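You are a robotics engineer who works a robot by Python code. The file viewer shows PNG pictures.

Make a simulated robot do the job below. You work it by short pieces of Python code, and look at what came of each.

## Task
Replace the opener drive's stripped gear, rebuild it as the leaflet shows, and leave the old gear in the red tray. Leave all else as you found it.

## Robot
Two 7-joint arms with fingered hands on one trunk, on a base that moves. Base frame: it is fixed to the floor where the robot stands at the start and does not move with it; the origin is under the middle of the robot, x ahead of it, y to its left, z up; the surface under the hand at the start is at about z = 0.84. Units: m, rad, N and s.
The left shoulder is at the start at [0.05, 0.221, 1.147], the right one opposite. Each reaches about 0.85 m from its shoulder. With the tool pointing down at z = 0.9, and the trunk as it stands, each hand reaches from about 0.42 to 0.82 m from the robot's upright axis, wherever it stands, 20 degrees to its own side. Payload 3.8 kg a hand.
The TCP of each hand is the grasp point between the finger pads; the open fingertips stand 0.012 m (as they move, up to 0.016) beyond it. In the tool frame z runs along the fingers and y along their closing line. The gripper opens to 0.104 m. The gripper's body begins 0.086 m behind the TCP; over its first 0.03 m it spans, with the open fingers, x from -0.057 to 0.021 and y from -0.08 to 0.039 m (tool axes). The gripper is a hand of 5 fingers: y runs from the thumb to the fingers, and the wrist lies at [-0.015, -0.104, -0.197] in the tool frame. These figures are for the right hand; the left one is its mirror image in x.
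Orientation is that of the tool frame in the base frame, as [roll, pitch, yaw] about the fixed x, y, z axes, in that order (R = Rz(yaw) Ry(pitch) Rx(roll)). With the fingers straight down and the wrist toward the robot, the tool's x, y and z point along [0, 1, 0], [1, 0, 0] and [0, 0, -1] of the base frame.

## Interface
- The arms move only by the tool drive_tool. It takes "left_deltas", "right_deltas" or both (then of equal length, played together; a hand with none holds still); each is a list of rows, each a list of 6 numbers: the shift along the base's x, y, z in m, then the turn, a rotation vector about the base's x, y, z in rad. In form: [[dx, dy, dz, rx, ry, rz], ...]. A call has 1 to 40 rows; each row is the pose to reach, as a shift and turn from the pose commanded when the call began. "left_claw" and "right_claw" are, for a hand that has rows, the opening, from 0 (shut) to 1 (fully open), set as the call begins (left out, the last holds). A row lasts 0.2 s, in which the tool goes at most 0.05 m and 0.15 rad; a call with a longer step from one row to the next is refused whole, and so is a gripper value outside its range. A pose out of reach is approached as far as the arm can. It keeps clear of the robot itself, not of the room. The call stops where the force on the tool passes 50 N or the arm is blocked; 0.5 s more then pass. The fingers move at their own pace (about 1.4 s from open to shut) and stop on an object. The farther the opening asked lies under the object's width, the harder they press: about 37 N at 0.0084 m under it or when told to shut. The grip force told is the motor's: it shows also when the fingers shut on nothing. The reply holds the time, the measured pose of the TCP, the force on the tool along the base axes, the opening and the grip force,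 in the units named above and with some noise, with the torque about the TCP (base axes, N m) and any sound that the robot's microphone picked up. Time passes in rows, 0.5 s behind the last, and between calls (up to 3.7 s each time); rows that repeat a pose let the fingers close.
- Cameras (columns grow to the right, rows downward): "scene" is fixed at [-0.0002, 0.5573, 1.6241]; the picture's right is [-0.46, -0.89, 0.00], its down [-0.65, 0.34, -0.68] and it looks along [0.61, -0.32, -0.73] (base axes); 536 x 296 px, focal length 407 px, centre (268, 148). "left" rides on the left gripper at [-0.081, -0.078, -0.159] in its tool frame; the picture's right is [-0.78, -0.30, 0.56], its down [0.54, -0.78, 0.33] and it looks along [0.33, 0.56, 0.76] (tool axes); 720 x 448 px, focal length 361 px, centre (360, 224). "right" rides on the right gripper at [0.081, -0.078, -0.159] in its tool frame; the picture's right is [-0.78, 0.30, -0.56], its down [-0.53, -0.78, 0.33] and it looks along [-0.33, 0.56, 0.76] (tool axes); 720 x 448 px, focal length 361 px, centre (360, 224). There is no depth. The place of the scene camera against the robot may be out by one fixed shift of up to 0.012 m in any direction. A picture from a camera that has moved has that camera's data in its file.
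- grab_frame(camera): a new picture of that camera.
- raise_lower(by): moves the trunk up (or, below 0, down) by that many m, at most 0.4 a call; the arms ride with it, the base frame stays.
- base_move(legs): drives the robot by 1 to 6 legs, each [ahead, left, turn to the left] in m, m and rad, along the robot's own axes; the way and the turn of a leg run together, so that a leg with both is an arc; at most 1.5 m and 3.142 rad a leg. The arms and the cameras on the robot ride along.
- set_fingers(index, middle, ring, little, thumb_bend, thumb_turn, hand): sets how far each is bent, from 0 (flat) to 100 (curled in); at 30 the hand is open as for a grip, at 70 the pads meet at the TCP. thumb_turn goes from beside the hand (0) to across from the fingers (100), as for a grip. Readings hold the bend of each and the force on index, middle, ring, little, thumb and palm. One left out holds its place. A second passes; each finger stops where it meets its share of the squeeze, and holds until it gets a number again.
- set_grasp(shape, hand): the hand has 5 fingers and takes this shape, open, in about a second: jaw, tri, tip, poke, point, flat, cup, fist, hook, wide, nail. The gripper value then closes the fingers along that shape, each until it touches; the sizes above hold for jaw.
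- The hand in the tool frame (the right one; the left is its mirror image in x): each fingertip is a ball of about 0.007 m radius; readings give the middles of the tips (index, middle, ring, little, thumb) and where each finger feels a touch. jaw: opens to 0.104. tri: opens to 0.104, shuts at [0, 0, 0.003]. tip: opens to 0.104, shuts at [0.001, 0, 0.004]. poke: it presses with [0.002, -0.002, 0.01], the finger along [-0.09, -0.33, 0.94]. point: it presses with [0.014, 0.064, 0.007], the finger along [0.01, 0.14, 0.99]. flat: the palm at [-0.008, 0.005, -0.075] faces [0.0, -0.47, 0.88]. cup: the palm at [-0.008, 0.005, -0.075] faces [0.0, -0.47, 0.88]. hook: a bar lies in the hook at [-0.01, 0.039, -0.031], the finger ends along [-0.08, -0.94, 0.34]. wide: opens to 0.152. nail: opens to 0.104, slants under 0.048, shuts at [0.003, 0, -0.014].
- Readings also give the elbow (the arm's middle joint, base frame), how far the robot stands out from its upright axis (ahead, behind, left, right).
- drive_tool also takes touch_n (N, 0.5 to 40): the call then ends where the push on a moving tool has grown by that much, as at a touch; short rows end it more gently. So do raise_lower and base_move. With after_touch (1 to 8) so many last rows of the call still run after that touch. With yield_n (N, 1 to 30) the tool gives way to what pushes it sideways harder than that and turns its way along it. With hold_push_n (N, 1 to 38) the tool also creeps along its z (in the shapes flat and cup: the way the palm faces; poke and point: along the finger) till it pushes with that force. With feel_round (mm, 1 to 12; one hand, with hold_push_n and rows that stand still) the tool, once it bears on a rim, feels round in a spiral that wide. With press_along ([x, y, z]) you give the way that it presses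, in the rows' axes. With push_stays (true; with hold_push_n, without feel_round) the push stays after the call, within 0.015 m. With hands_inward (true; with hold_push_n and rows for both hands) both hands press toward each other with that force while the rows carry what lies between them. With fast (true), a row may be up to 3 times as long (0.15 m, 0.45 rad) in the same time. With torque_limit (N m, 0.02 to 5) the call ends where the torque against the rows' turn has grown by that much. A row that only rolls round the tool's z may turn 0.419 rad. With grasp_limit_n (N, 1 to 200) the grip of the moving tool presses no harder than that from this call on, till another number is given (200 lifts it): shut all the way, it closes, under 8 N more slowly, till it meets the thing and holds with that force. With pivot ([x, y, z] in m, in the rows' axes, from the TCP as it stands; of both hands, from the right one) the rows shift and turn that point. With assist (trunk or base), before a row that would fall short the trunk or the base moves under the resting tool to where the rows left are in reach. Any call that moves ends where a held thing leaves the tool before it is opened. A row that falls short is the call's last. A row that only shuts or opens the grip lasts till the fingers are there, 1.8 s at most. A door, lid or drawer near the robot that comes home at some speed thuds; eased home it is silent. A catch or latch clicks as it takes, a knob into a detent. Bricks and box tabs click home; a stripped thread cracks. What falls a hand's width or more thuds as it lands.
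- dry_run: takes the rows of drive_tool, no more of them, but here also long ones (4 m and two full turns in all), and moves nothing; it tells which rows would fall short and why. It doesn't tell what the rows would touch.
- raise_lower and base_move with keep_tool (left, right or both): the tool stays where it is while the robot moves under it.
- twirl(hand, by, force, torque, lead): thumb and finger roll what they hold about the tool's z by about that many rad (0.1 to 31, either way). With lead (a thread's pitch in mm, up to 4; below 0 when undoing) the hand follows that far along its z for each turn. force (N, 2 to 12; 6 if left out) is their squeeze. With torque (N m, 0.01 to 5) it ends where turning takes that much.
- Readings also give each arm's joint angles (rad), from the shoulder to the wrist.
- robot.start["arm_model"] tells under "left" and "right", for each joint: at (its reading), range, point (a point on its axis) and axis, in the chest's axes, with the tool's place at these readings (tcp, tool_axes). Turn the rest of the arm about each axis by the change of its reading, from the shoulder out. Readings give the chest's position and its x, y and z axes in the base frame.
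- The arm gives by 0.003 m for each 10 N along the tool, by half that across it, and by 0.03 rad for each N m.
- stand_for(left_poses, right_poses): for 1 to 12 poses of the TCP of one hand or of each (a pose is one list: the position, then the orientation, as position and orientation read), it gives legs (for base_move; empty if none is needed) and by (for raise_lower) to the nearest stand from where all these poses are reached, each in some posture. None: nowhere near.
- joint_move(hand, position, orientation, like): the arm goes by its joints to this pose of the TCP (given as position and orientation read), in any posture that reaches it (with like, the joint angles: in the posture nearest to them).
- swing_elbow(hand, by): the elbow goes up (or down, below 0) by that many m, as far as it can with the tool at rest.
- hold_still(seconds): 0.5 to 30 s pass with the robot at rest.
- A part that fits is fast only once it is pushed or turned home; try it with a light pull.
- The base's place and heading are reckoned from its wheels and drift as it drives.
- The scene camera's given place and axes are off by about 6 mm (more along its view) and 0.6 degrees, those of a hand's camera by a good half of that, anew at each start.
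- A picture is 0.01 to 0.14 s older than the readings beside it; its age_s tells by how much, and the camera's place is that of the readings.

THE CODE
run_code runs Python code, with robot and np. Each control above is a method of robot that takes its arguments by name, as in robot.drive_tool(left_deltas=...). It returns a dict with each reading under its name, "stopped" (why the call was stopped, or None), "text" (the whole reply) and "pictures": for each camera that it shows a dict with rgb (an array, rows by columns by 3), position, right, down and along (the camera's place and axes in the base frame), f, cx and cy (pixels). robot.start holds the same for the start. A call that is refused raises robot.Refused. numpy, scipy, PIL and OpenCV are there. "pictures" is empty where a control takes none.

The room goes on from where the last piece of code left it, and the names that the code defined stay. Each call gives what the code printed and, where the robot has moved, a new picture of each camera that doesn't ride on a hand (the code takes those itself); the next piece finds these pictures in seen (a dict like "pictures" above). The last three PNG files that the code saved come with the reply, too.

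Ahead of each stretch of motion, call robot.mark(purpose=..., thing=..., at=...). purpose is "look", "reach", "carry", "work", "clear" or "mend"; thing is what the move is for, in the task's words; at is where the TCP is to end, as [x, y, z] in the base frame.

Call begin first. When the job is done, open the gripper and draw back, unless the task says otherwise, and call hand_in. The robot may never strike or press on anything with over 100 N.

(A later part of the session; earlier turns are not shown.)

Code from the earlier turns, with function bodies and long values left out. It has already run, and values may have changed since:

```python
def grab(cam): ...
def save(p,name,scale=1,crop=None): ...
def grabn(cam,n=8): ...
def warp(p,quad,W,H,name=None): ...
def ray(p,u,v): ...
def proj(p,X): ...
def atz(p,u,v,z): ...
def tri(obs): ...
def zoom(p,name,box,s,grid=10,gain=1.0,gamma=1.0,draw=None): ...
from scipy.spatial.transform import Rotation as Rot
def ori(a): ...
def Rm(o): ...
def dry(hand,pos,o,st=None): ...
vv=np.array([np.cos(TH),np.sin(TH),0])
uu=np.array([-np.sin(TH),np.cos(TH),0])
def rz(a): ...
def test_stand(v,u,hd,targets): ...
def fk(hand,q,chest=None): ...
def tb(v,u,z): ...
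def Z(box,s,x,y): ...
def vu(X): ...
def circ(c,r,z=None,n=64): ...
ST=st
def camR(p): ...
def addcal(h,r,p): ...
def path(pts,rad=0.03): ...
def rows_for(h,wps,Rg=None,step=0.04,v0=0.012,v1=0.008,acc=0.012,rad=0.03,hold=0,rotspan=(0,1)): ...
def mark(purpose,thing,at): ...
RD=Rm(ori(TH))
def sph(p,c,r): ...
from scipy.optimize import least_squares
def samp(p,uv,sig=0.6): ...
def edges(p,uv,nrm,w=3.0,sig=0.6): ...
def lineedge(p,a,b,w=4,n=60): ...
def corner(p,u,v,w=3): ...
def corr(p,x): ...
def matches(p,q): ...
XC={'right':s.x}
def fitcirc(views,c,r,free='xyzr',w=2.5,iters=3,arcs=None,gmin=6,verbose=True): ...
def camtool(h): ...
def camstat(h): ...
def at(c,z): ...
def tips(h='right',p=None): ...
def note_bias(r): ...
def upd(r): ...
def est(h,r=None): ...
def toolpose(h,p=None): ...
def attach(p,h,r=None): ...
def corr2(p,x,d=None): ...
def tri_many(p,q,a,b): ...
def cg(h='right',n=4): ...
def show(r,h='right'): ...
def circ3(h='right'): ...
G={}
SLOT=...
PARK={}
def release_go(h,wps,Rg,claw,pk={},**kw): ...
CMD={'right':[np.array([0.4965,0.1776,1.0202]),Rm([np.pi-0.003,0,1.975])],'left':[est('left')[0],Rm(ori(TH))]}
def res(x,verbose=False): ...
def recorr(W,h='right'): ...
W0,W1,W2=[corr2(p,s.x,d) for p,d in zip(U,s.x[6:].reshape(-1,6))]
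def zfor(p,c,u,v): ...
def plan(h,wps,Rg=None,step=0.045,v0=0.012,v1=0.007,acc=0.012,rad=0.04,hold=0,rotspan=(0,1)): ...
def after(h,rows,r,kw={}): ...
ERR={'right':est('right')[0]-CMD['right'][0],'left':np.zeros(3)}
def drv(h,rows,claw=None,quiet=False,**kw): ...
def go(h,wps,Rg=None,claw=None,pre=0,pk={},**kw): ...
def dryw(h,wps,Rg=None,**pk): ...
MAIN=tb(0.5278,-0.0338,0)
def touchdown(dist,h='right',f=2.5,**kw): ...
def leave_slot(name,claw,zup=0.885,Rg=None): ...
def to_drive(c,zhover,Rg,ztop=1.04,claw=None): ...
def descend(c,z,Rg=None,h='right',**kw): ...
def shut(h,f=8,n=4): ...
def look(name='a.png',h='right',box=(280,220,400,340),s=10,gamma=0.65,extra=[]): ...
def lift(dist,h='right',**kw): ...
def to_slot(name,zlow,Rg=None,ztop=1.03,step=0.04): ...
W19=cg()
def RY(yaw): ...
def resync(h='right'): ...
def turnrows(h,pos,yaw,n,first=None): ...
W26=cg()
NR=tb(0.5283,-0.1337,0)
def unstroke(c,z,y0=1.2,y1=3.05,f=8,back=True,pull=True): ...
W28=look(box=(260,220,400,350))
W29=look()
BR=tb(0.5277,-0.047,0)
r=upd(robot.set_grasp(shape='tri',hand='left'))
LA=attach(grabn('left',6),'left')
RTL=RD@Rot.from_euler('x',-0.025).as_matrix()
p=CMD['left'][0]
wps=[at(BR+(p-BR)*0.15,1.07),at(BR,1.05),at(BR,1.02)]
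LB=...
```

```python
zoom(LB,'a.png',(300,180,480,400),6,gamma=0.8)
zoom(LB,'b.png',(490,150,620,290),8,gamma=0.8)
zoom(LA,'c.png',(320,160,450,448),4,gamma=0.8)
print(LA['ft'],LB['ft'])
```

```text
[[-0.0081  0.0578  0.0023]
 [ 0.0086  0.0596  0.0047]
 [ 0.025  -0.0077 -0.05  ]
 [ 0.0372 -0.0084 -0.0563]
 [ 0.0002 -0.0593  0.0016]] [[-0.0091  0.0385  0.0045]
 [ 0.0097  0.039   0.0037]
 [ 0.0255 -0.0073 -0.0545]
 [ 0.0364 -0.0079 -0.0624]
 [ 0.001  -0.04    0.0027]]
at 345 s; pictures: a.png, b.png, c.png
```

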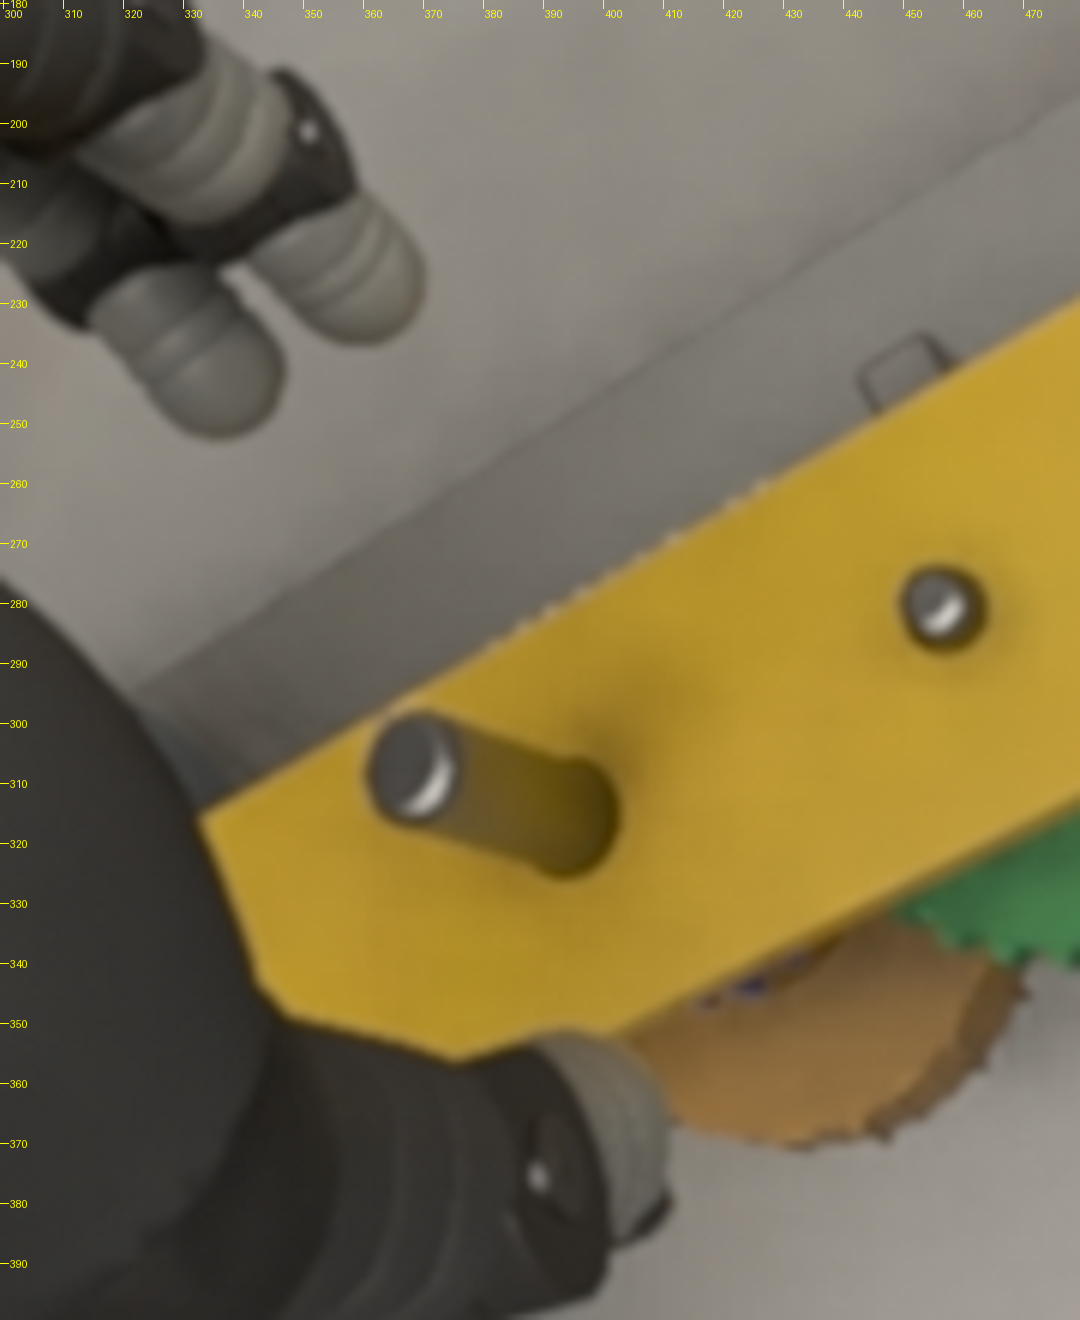

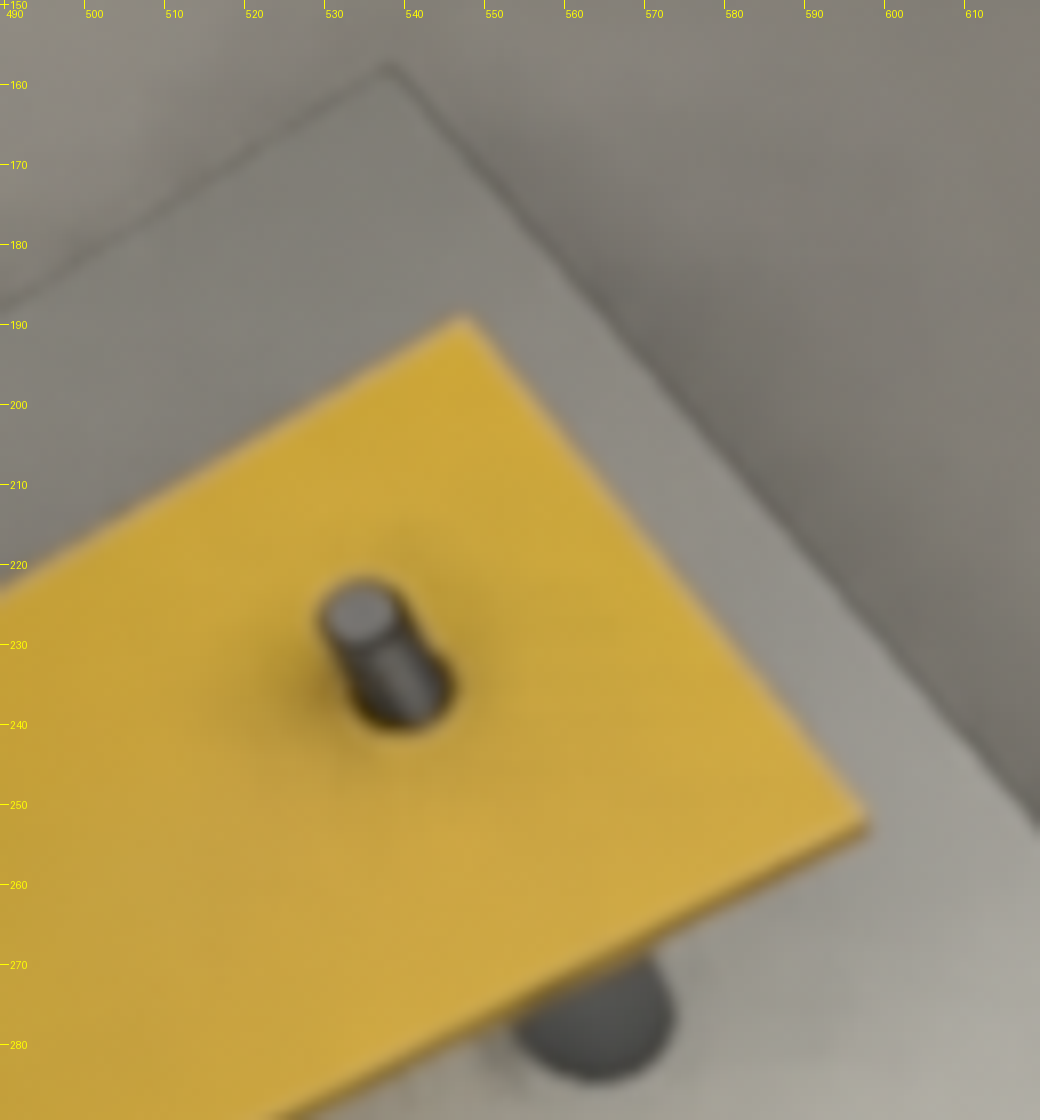

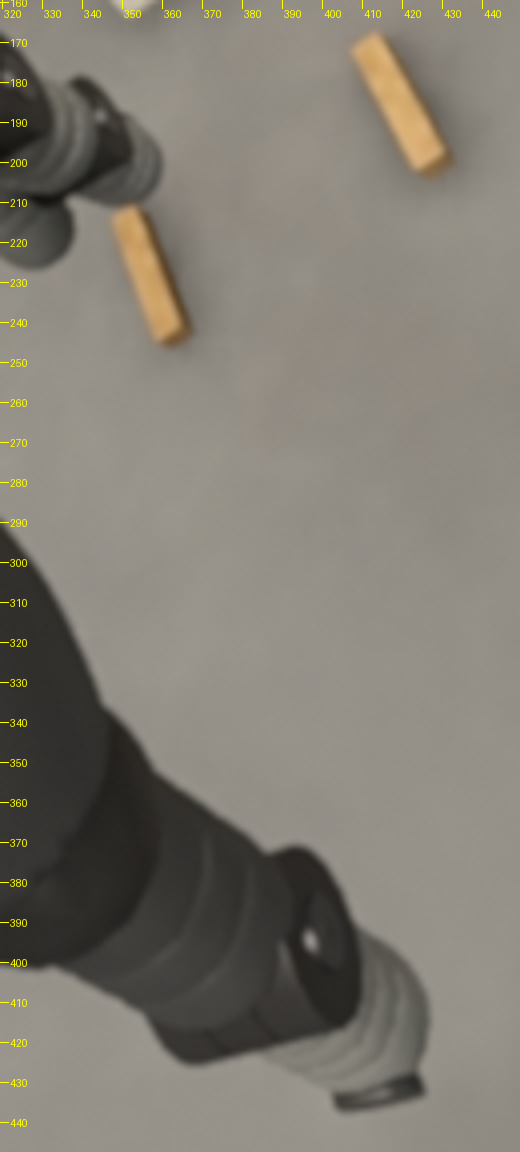

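```python
LM={}
LM['brFR'],e=tri([(W0,*corner(W0,293,311)),(W26,334.3,255.2)]);print(vu(LM['brFR']),e)
LM['baseFR'],e=tri([(W0,300.5,273.8),(W26,275.3,200.5)]);print(vu(LM['baseFR']),e)
LM['brNR'],e=tri([(W0,272.5,359.1),(W19,*corner(W19,500,429)),(W28,279.0,328.2)]);print(vu(LM['brNR']),e)
idl=fitcirc([W0,W26,W19],tb(0.528,-0.081,0.9645),0.005,w=3)
LM['shaft']=at(MAIN,0.998);LM['hole']=at(MAIN,0.9645);LM['studR']=at(NR,0.980);LM['holeR']=at(NR,0.9645)
obsL={'shaft':(367.3,307.2),'hole':(394.3,315.7),'studR':(534.6,225.9),'holeR':(539.8,235.5),'brFR':(547.5,188.4),'brNR':(598.3,251.8),'baseFR':(538.5,157)}
FTL=[(LA,0,349.3,200.5),(LA,1,327.8,216.7),(LA,4,410,413.5),(LB,0,359.3,226),(LB,1,336,241.8),(LB,4,395.8,366.5)]
def resL(x,verbose=False):
    out=list(x[:3]/0.0035)+list(x[3:6]/np.radians(0.35))+list(x[6:9]/0.0012)+list(x[9:12]/0.002)
    for p,k,u,v in FTL:
        C=corr(p,x); tp,Rt=p['tool']; e=proj(C,tp+Rt@p['ft'][k])-[u,v]; out+=list(e/(0.8 if k<4 else 2.5))
        if verbose: print('tip',e)
    C=corr2(LB,x,x[6:12])
    for k,uv in obsL.items():
        e=proj(C,LM[k])-uv; out+=list(e/0.7)
        if verbose: print(k,e)
    return np.array(out)
sL=least_squares(resL,np.zeros(12),x_scale=0.001,loss='soft_l1');print(sL.x[:3]*1000,np.degrees(sL.x[3:6]),sL.x[6:]*1000);resL(sL.x,True)
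XC['left']=sL.x[:6]; LBc=corr2(LB,sL.x,sL.x[6:12]); print(vu(LBc['tool'][0]))
gg=fitcirc([W0,W19,LBc],tb(0.528,-0.081,0.945),0.031,arcs=[[(-40,40)]]*3,w=4)
```

```text
[ 0.5507 -0.1533  0.9612] [0.0004, 0.0004]
[ 0.6279 -0.1741  0.8655] [0.0001, 0.0001]
[ 0.5053 -0.1511  0.9657] [0.0004, 0.0007, 0.0008]
circle [0.5169 0.1361 0.965  0.0047] vu [ 0.5285 -0.0804  0.965 ] med 0.51 n 270
[-1.1548 -0.633   4.3105] [-0.3003  0.3671  0.1239] [ 1.1184 -0.507  -0.5152 -0.4421  0.5443  0.2834]
tip [-1.3548  0.3695]
tip [ 1.1393 -1.7524]
tip [-1.0131 -0.4997]
tip [1.6146 0.2179]
tip [-0.6832  0.1393]
tip [-2.7817  2.5624]
shaft [-0.1519  0.1236]
hole [0.8428 0.2722]
studR [-0.3755 -0.5856]
holeR [-0.1946 -0.7787]
brFR [2.8601 0.1427]
brNR [-0.4237  0.1135]
baseFR [0.1609 0.5553]
[ 0.5263 -0.0472  1.0203]
circle [0.5167 0.1353 0.9423 0.0323] vu [ 0.5279 -0.081   0.9423] med 0.53 n 62
at 345 s; pictures: none, as the robot has not moved
```

```python
go('left',[at(BR,0.99),at(BR,0.966)],RTL,claw=0.58,pk=dict(step=0.016,v1=0.004))
print(ST['left_finger forces'],ST['left_fingertips'])
LBOX=(300,190,470,400)
def rect(c,z,hw=0.0223,u0=-0.1515,u1=0.0464): return np.array([tb(c-hw,u0,z),tb(c+hw,u0,z),tb(c+hw,u1,z),tb(c-hw,u1,z),tb(c-hw,u0,z)])
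L1=look(h='left',box=LBOX,s=6,gamma=0.8,extra=[(rect(0.5278,0.9645),(0,255,0)),(circ(MAIN,0.0045,0.998),(0,255,0))])
print(tips('left')[[0,1,4]]@np.stack([vv,uu,[0,0,1]],1))
```

```text
t 346.4 stopped: None | pos [0.5029, 0.1654, 0.9672] est [0.5027 0.1656 0.9672] vu [ 0.5272 -0.0477] ori [3.121, -0.001, 1.978]
   F [-0.3, -0.2, -0.4] Fvu [-0.4 -0.1 -0.4] T [0.0, -0.04, -0.02] w 0.0598 grip 0.1 ff [0.1, 0.0, 0.0, 0.0, 0.1, 0.1] tips [[-0.0096, 0.0364, 0.0048], [0.0085, 0.0366, 0.0045], [-0.0005, -0.0387, 0.0026]]
   rows 5 cmd [0.503  0.1664 0.966 ] est-cmd mm [-0.2 -0.9  1.2] q [-0.796, 2.485, 1.033, 2.321, 1.152, -1.192, 1.752]
[0.1, 0.0, 0.0, 0.0, 0.1, 0.1] [[-0.0096, 0.0364, 0.0048], [0.0085, 0.0366, 0.0045], [0.0255, -0.0073, -0.0545], [0.0369, -0.0079, -0.0622], [-0.0005, -0.0387, 0.0026]]
[[ 0.5636 -0.0573  0.9632]
 [ 0.5638 -0.0392  0.9635]
 [ 0.4885 -0.0482  0.9638]]
at 346 s; pictures: scene, a.png
```

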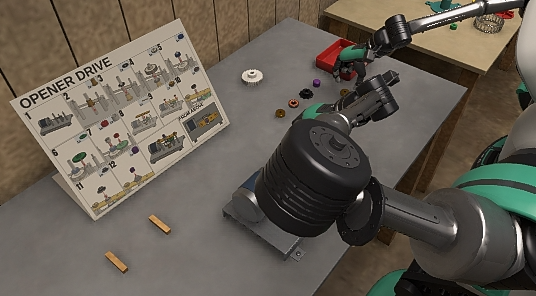

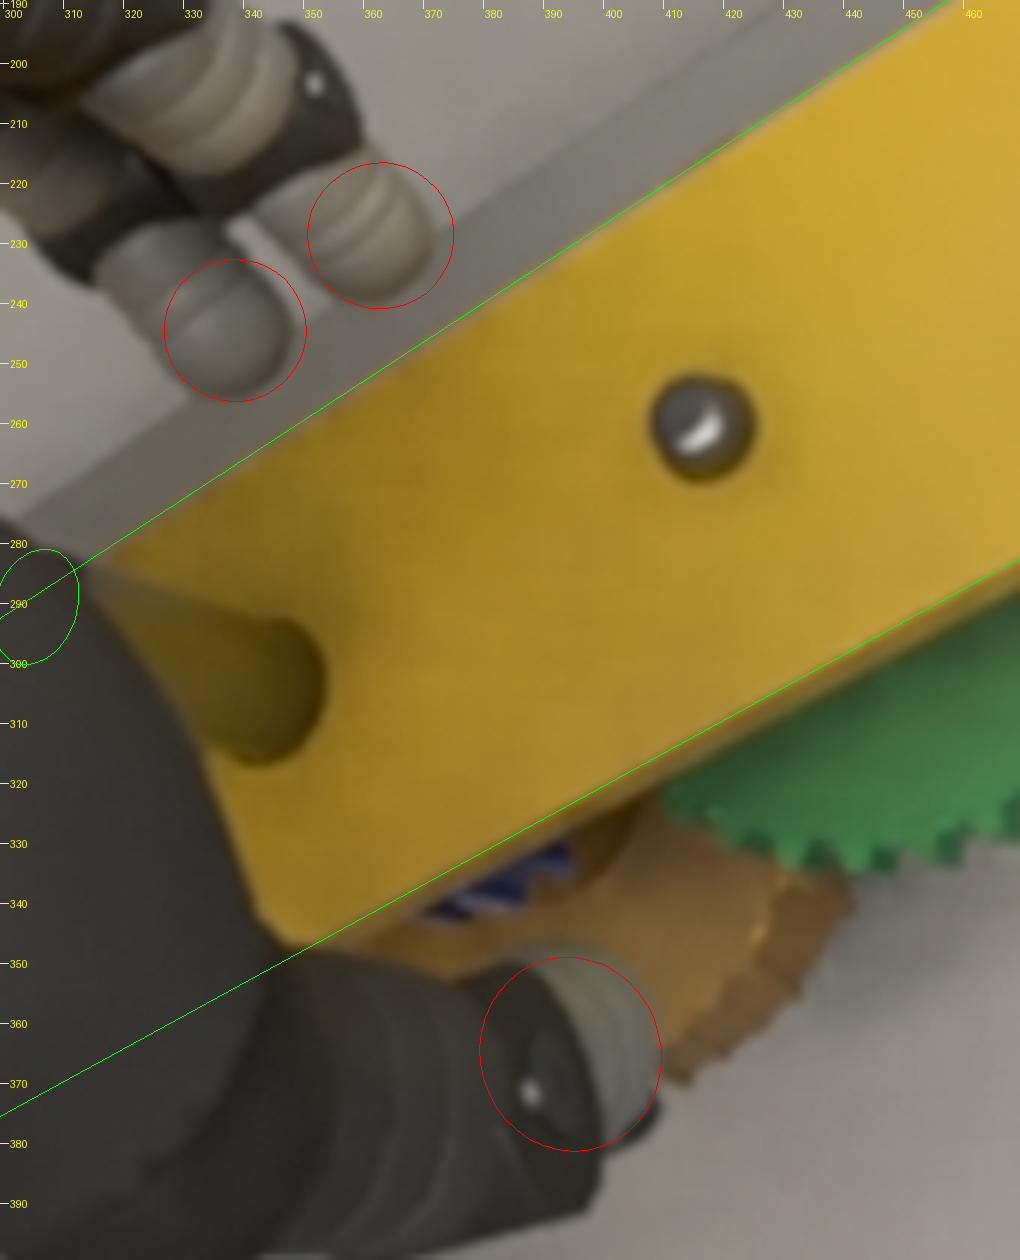

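```python
shut('left',12,3)
L2=look(h='left',box=LBOX,s=6,gamma=0.8,extra=[(rect(0.5278,0.9645),(0,255,0))])
print(tips('left')[[0,1,4]]@np.stack([vv,uu,[0,0,1]],1))
```

```text
t 348.5 stopped: None | pos [0.5032, 0.1657, 0.9675] est [0.5031 0.1659 0.9678] vu [ 0.5276 -0.0476] ori [3.121, -0.001, 1.98]
   F [0.9, -0.3, -0.5] Fvu [ 0.7 -0.6 -0.5] T [0.01, 0.02, -0.01] w 0.0374 grip 12.0 ff [6.0, 6.0, 0.0, 0.0, 10.9, 0.0] tips [[-0.0078, 0.0258, 0.0034], [0.0079, 0.0264, 0.0037], [0.0006, -0.0283, 0.0028]]
  > left_mean force: [0.33, 0.12, -0.13]
  > left_touch: [[-0.0083, 0.0216, 0.0042], [0.0079, 0.0205, 0.0039], -, -, [0.0, -0.0235, 0.0026]]
  > right_mean force: [0.07, 0.19, -0.16]
   rows 3 cmd [0.503  0.1664 0.966 ] est-cmd mm [ 0.2 -0.6  1.8] q [-0.794, 2.484, 1.033, 2.321, 1.152, -1.192, 1.752]
[[ 0.5535 -0.0554  0.9649]
 [ 0.5541 -0.0397  0.9646]
 [ 0.4994 -0.047   0.9644]]
at 349 s; pictures: scene, a.png
```

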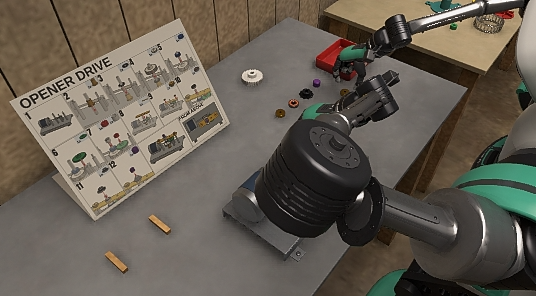

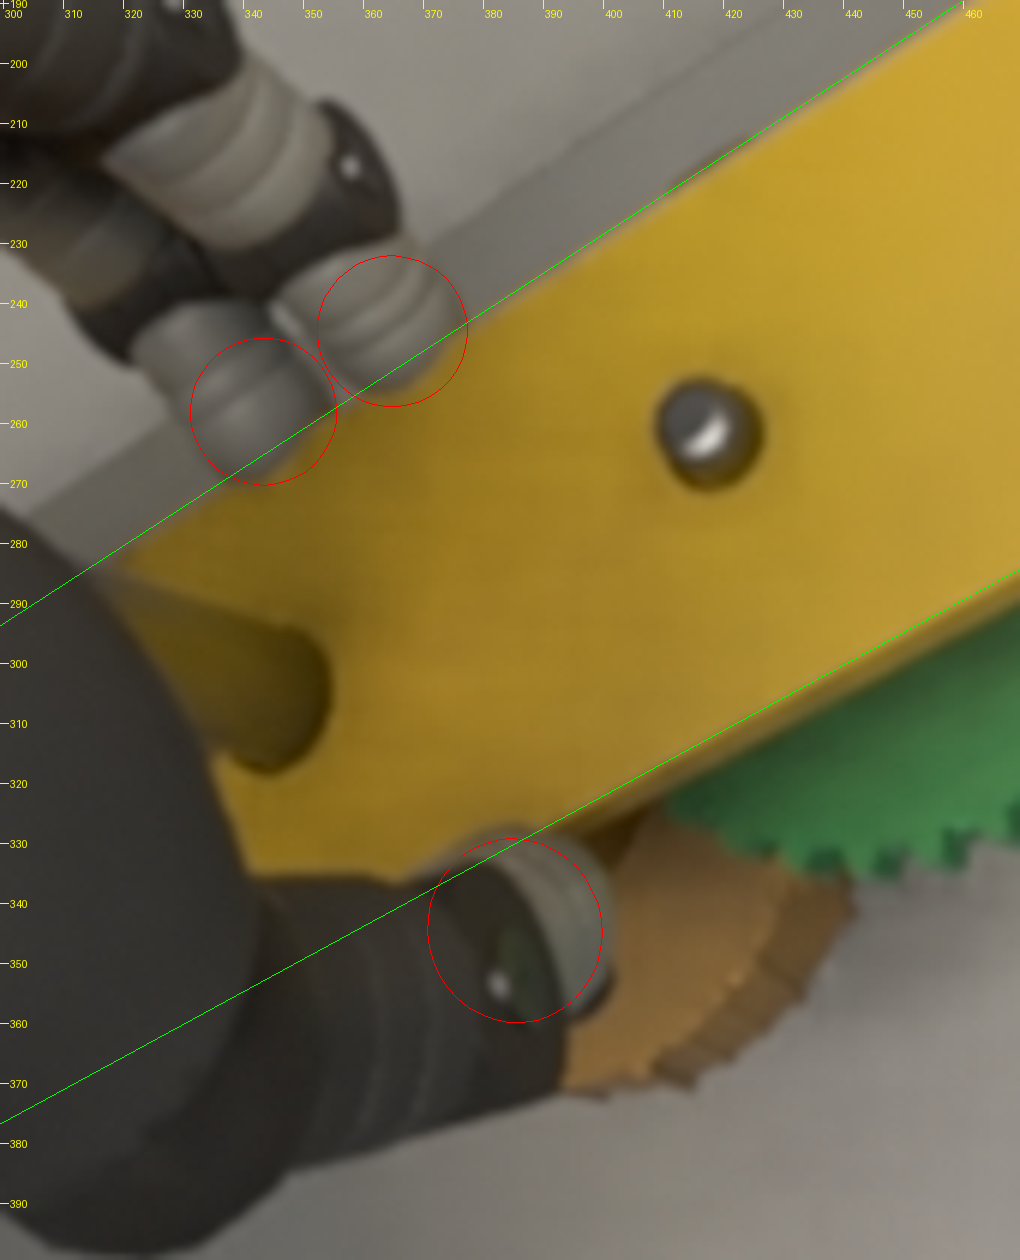

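```python
G['bridge']=dict(p=est('left')[0],W=L2,cmd=CMD['left'][0].copy(),R=CMD['left'][1].copy())
mark('carry','yellow bridge',tb(0.60,0.30,1.06))
r=drv('left',[[0,0,0.005*(i+1)] for i in range(11)],touch_n=7)
L3=cg('left')
tp=est('left')[0]-G['bridge']['p']
zoom(L3,'a.png',(280,100,700,400),3,gamma=0.8,draw=[(rect(0.5278,0.9645)+tp,(0,255,0))])
zoom(L2,'b.png',(280,100,700,400),3,gamma=0.8,draw=[(rect(0.5278,0.9645),(0,255,0))])
```

```text
t 350.8 stopped: stopped in row 9 (left hand): the force on the tool changed by as much as was asked; the commanded pose now lies on the row's line, as far along as the tool got | pos [0.5035, 0.1658, 1.0017] est [0.5034 0.1658 1.0013] vu [ 0.5278 -0.0477] ori [3.121, -0.001, 1.98]
   F [0.3, -0.2, 0.2] Fvu [ 0.2 -0.3  0.2] T [-0.05, 0.02, -0.01] w 0.0211 grip 11.7 ff [0.0, 0.0, 0.0, 0.0, 0.0, 0.0] tips [[-0.0082, 0.0128, 0.0015], [0.0091, 0.013, 0.0005], [-0.0012, -0.0069, -0.0006]]
  > stopped in row 9 (left hand): the force on the tool changed by as much as was asked; the commanded pose now lies on the row's line, as far along as the tool got
   rows 11 cmd [0.503  0.1664 0.9996] est-cmd mm [ 0.4 -0.6  1.8] q [-0.735, 2.456, 1.094, 2.309, 1.267, -1.22, 1.67]
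at 352 s; pictures: scene, a.png, b.png
```

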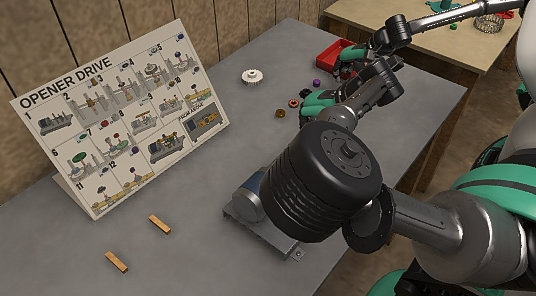

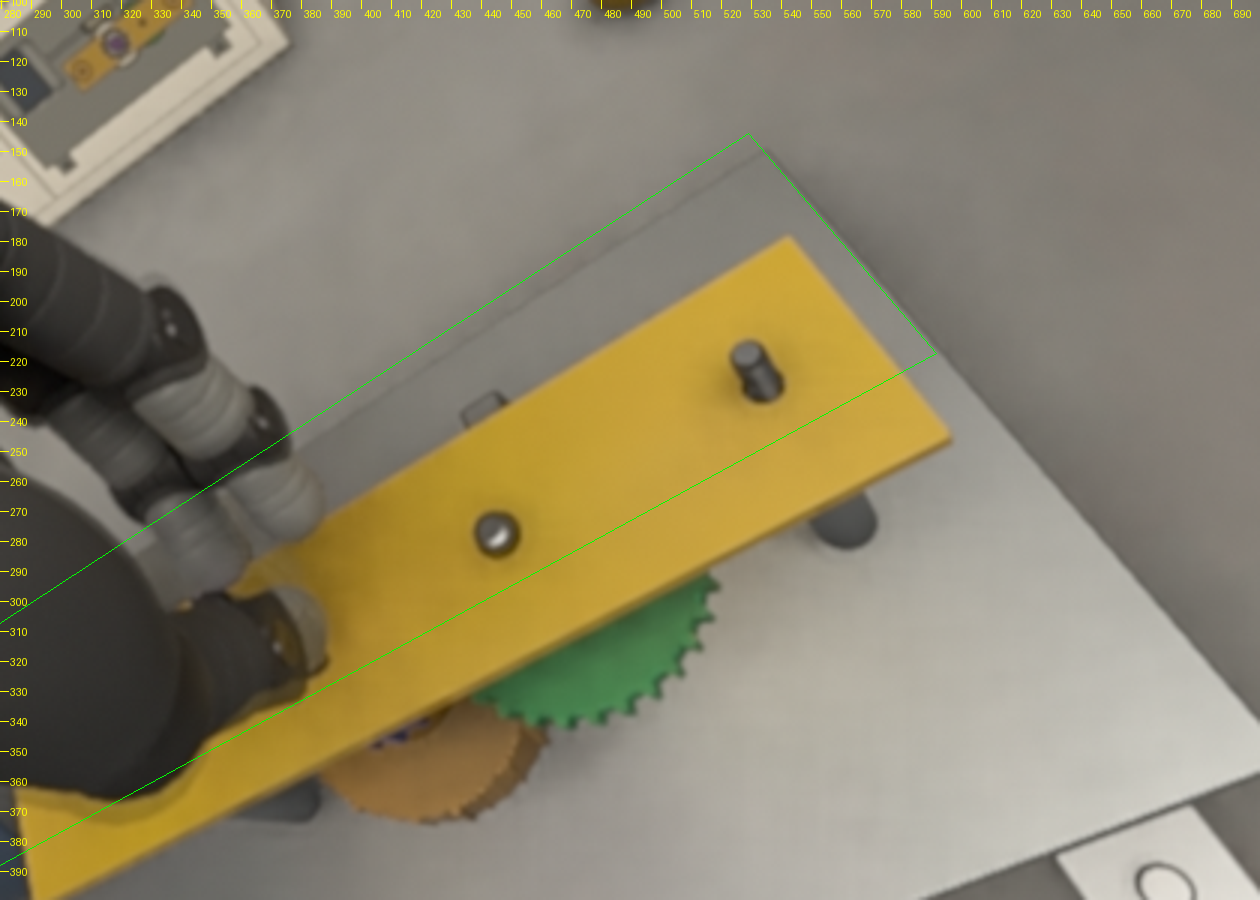

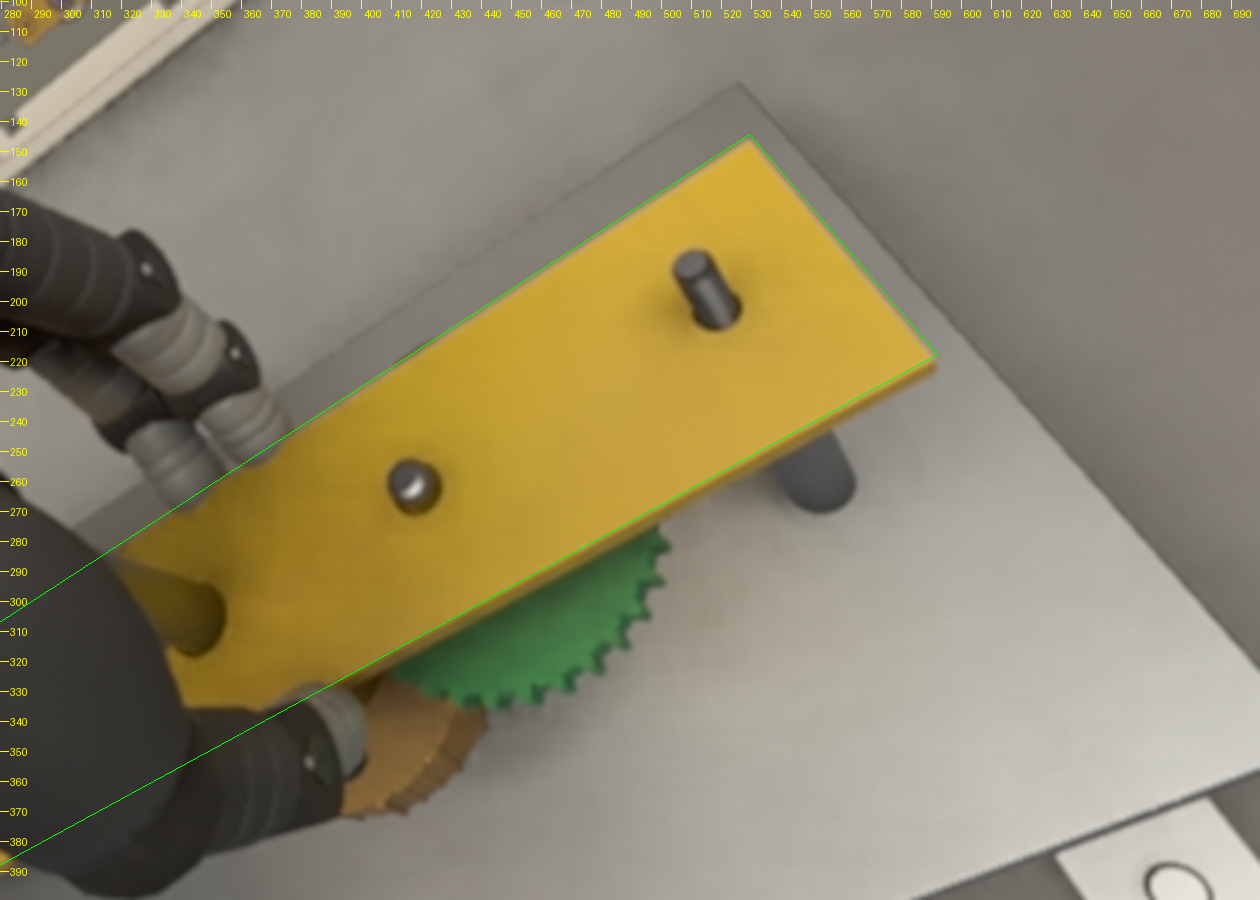

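```python
mark('mend','yellow bridge',at(BR,0.9645))
print(CMD['left'][0],ERR['left'])
z0=est('left')[0][2]
CMD['left'][0][2]=z0+0.001
go('left',[at(BR,0.98),at(BR,0.9635)],RTL,claw=0.56,pre=1,pk=dict(step=0.014,v1=0.004))
print(tips('left')[[0,1,4]]@np.stack([vv,uu,[0,0,1]],1))
L4=look(h='left',box=LBOX,s=6,gamma=0.8,extra=[(rect(0.5278,0.9645),(0,255,0))])
```

```text
[0.503  0.1664 0.9996] [ 0.0002 -0.0006  0.0018]
t 353.9 stopped: None | pos [0.502, 0.166, 0.9621] est [0.5014 0.1659 0.9614] vu [ 0.5261 -0.0469] ori [3.121, -0.001, 1.978]
   F [-0.1, 0.5, -0.4] Fvu [ 0.1  0.5 -0.4] T [-0.01, 0.01, -0.01] w 0.0582 grip 0.1 ff [0.0, 0.0, 0.1, 0.0, 0.1, 0.1] tips [[-0.0097, 0.0362, 0.004], [0.0095, 0.0355, 0.004], [-0.0005, -0.0368, 0.0025]]
   rows 5 cmd [0.503  0.1664 0.9635] est-cmd mm [-1.5 -0.5 -2.1] q [-0.798, 2.485, 1.021, 2.33, 1.136, -1.187, 1.766]
[[ 0.5624 -0.0566  0.9581]
 [ 0.5617 -0.0374  0.9581]
 [ 0.4894 -0.0473  0.9581]]
at 354 s; pictures: scene, a.png
```

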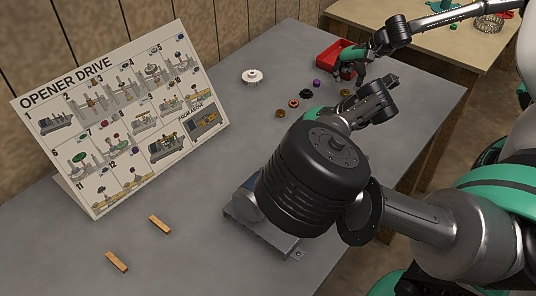

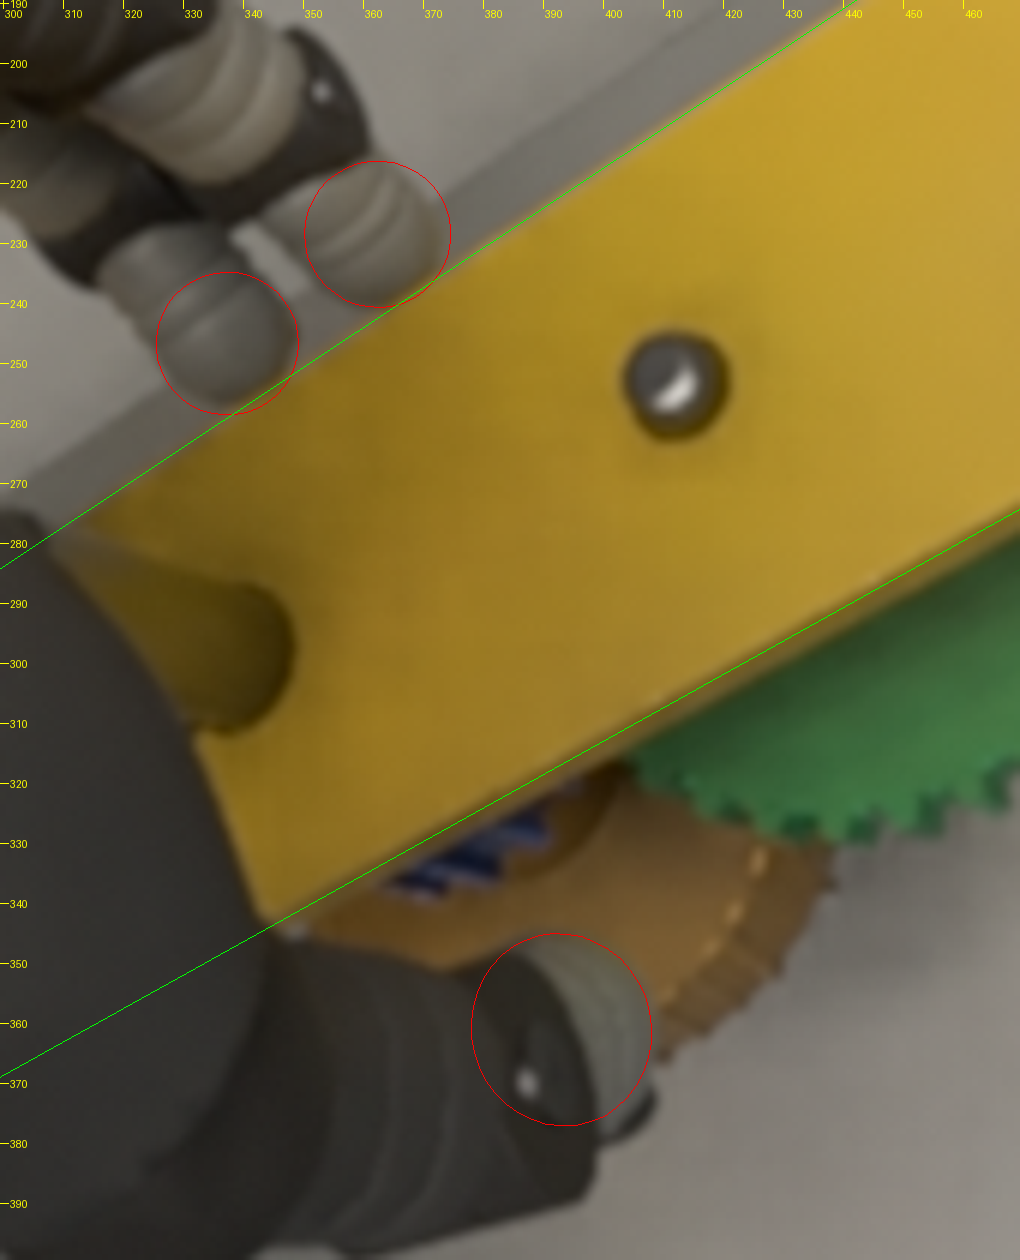

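```python
d=vv*0.001+[0,0,0.003]
drv('left',[d]*7,claw=0.0,grasp_limit_n=15)
print(tips('left')[[0,1,4]]@np.stack([vv,uu,[0,0,1]],1))
L5=look(h='left',box=LBOX,s=6,gamma=0.8,extra=[(rect(0.5278,0.9645),(0,255,0))])
```

```text
t 355.8 stopped: None | pos [0.5039, 0.1674, 0.9641] est [0.5036 0.1668 0.964 ] vu [ 0.5284 -0.0469] ori [3.121, -0.001, 1.98]
   F [1.0, 0.6, -0.9] Fvu [ 1.2  0.2 -0.9] T [-0.03, 0.0, 0.0] w 0.0374 grip 14.8 ff [7.3, 6.9, 0.0, 0.0, 14.0, 0.1] tips [[-0.0091, 0.0257, 0.0041], [0.0083, 0.0264, 0.0041], [-0.0003, -0.0283, 0.0029]]
  > left_mean force: [0.35, 0.32, 0.23]
  > left_touch: [[-0.0095, 0.0213, 0.0039], [0.0087, 0.021, 0.0045], -, -, [-0.0007, -0.0222, 0.0027]]
  > right_mean force: [0.17, -0.08, -0.08]
   rows 7 cmd [0.5039 0.1668 0.9665] est-cmd mm [-0.3  0.  -2.5] q [-0.794, 2.485, 1.025, 2.323, 1.145, -1.187, 1.758]
[[ 0.5542 -0.0559  0.9605]
 [ 0.5549 -0.0385  0.9605]
 [ 0.5002 -0.0472  0.9606]]
at 356 s; pictures: scene, a.png
```

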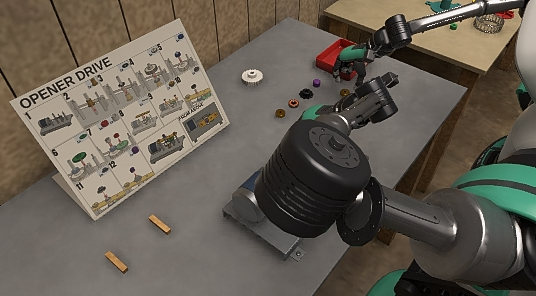

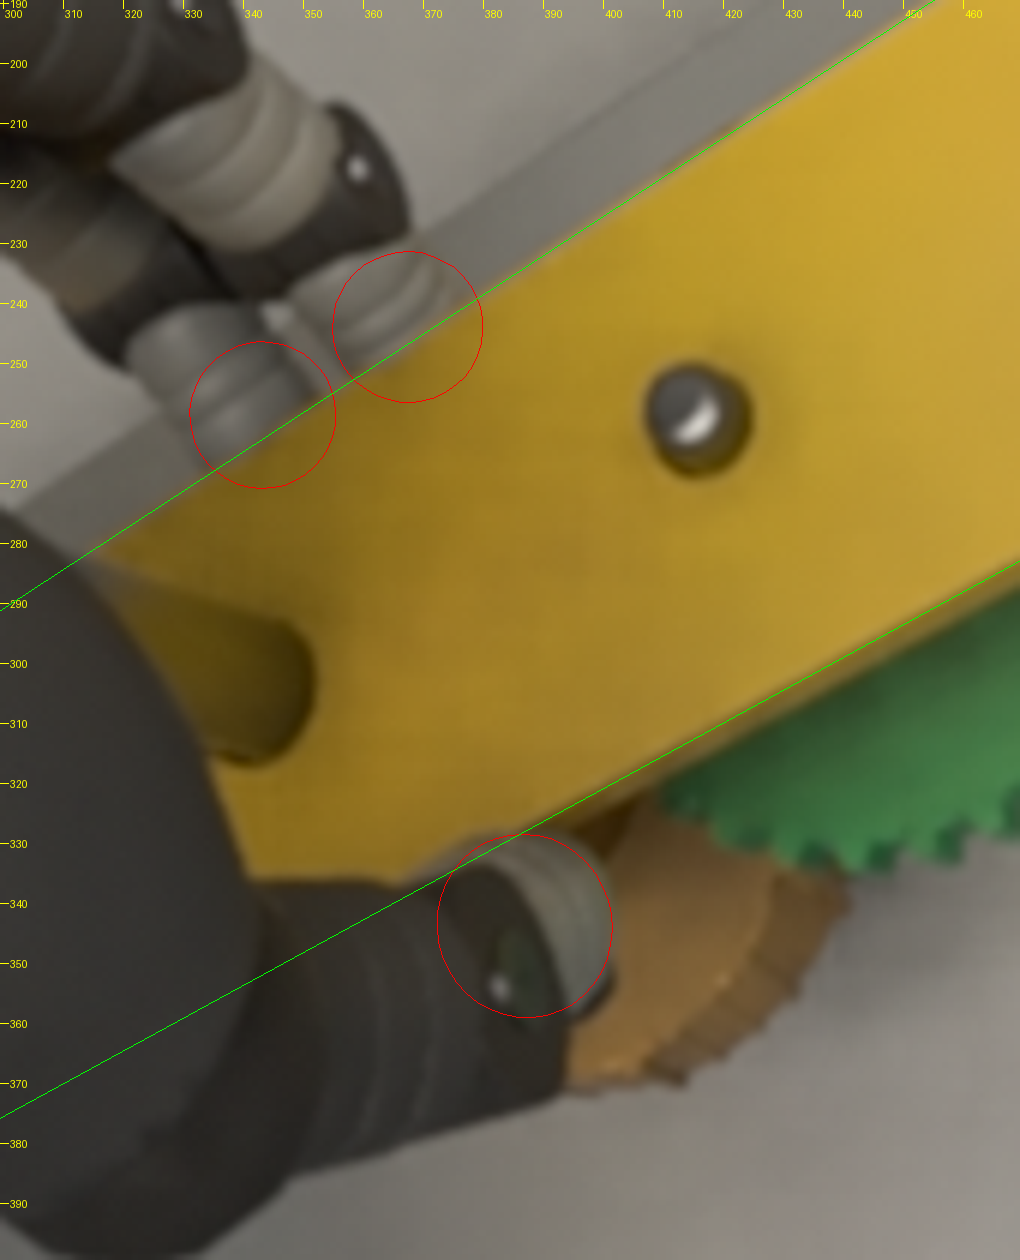

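```python
G['bridge']=dict(p=est('left')[0],W=L5,cmd=CMD['left'][0].copy(),R=CMD['left'][1].copy())
mark('carry','yellow bridge',tb(0.60,0.30,1.06))
r=drv('left',[[0,0,z] for z in (0.002,0.004,0.006,0.008,0.008,0.008)],touch_n=10)
L6=cg('left')
tp=est('left')[0]-G['bridge']['p']
zoom(L6,'a.png',(280,100,700,400),3,gamma=0.8,draw=[(rect(0.5278,0.9645)+tp,(0,255,0))])
```

```text
t 357.1 stopped: None | pos [0.5056, 0.1658, 0.9728] est [0.5044 0.1665 0.9723] vu [ 0.529  -0.0475] ori [3.121, -0.001, 1.98]
   F [0.3, -0.2, -3.4] Fvu [ 0.2 -0.3 -3.4] T [0.02, 0.02, 0.0] w 0.0371 grip 14.9 ff [7.0, 7.0, 0.1, 0.0, 14.0, 0.1] tips [[-0.0091, 0.0257, 0.0041], [0.0089, 0.0245, 0.0035], [-0.0003, -0.0283, 0.0029]]
  > left_mean force: [0.04, 0.26, -3.05]
  > left_touch: [[-0.0089, 0.0213, 0.0037], [0.0092, 0.021, 0.0049], -, -, [-0.0005, -0.0231, 0.0031]]
  > right_mean force: [0.06, 0.46, -0.26]
   rows 6 cmd [0.5039 0.1668 0.9745] est-cmd mm [ 0.5 -0.4 -2.2] q [-0.777, 2.482, 1.037, 2.318, 1.176, -1.19, 1.738]
at 357 s; pictures: scene, a.png
```

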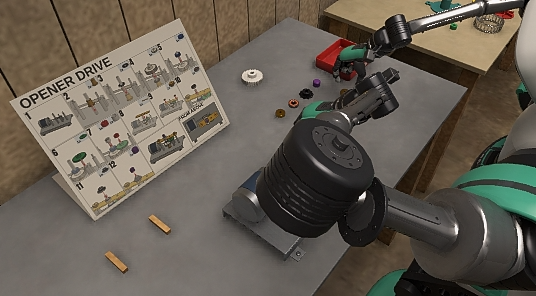

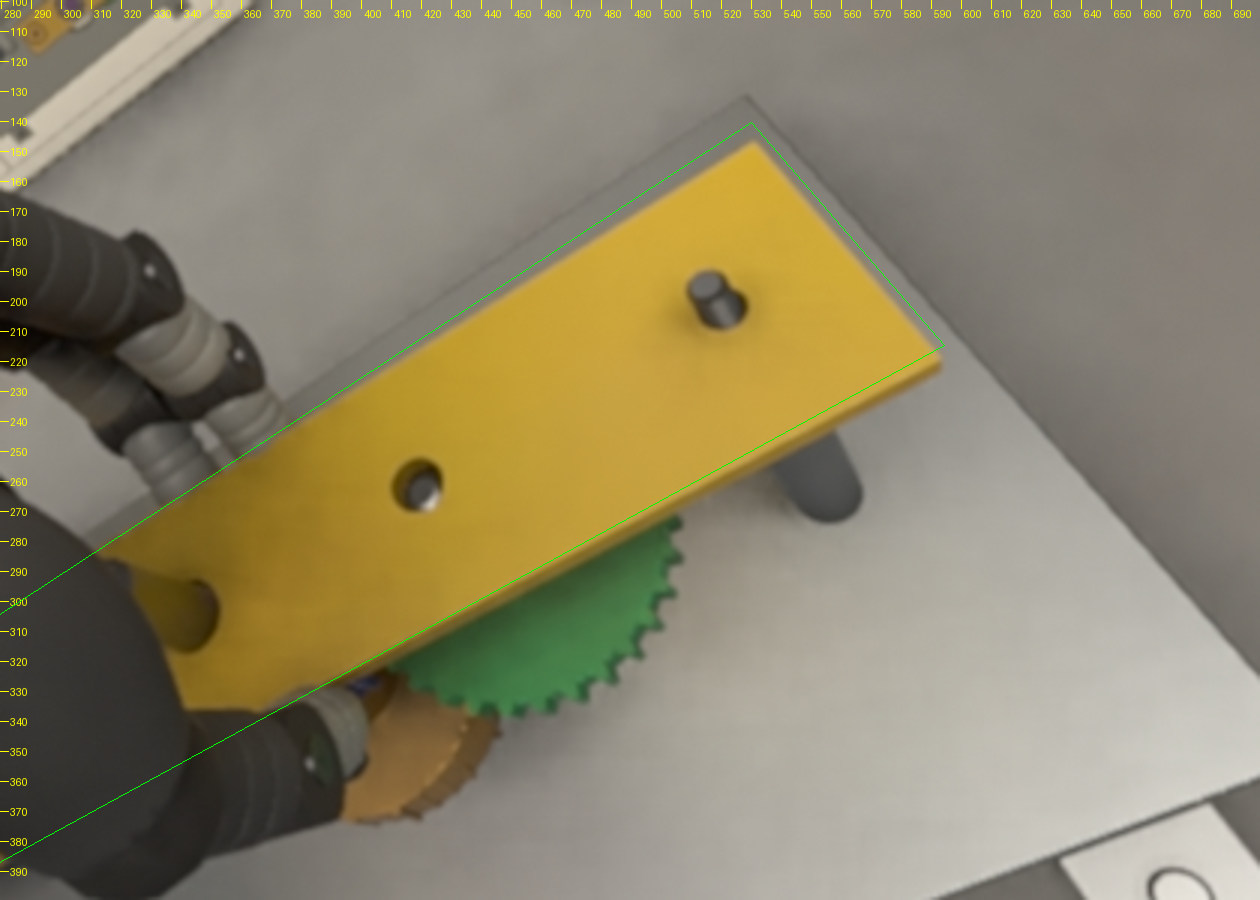

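```python
r=drv('left',[[0,0,z] for z in (0.003,0.006,0.009,0.012,0.015,0.018,0.018,0.018)],touch_n=5)
L7=cg('left')
tp=est('left')[0]-G['bridge']['p']
zoom(L7,'a.png',(280,100,700,400),3,gamma=0.8,draw=[(rect(0.5278,0.9645)+tp,(0,255,0))])
```

```text
t 359.5 stopped: None | pos [0.5028, 0.167, 0.991] est [0.5029 0.1668 0.9902] vu [ 0.5278 -0.0466] ori [3.121, -0.001, 1.978]
   F [2.3, 0.9, -3.4] Fvu [ 2.5 -0.1 -3.4] T [0.01, 0.0, 0.0] w 0.0371 grip 15.1 ff [7.4, 7.5, 0.1, 0.0, 13.1, 0.1] tips [[-0.0091, 0.0257, 0.0041], [0.0096, 0.0261, 0.0046], [-0.0003, -0.0283, 0.0029]]
  > left_mean force: [1.55, 0.07, -2.69]
  > left_touch: [[-0.0092, 0.0206, 0.0041], [0.0088, 0.0212, 0.0042], -, -, [-0.0001, -0.023, 0.0024]]
  > right_mean force: [-0.09, -0.06, 0.18]
   rows 8 cmd [0.5039 0.1668 0.9925] est-cmd mm [-1.  -0.  -2.3] q [-0.738, 2.466, 1.061, 2.32, 1.232, -1.201, 1.7]
at 360 s; pictures: scene, a.png
```

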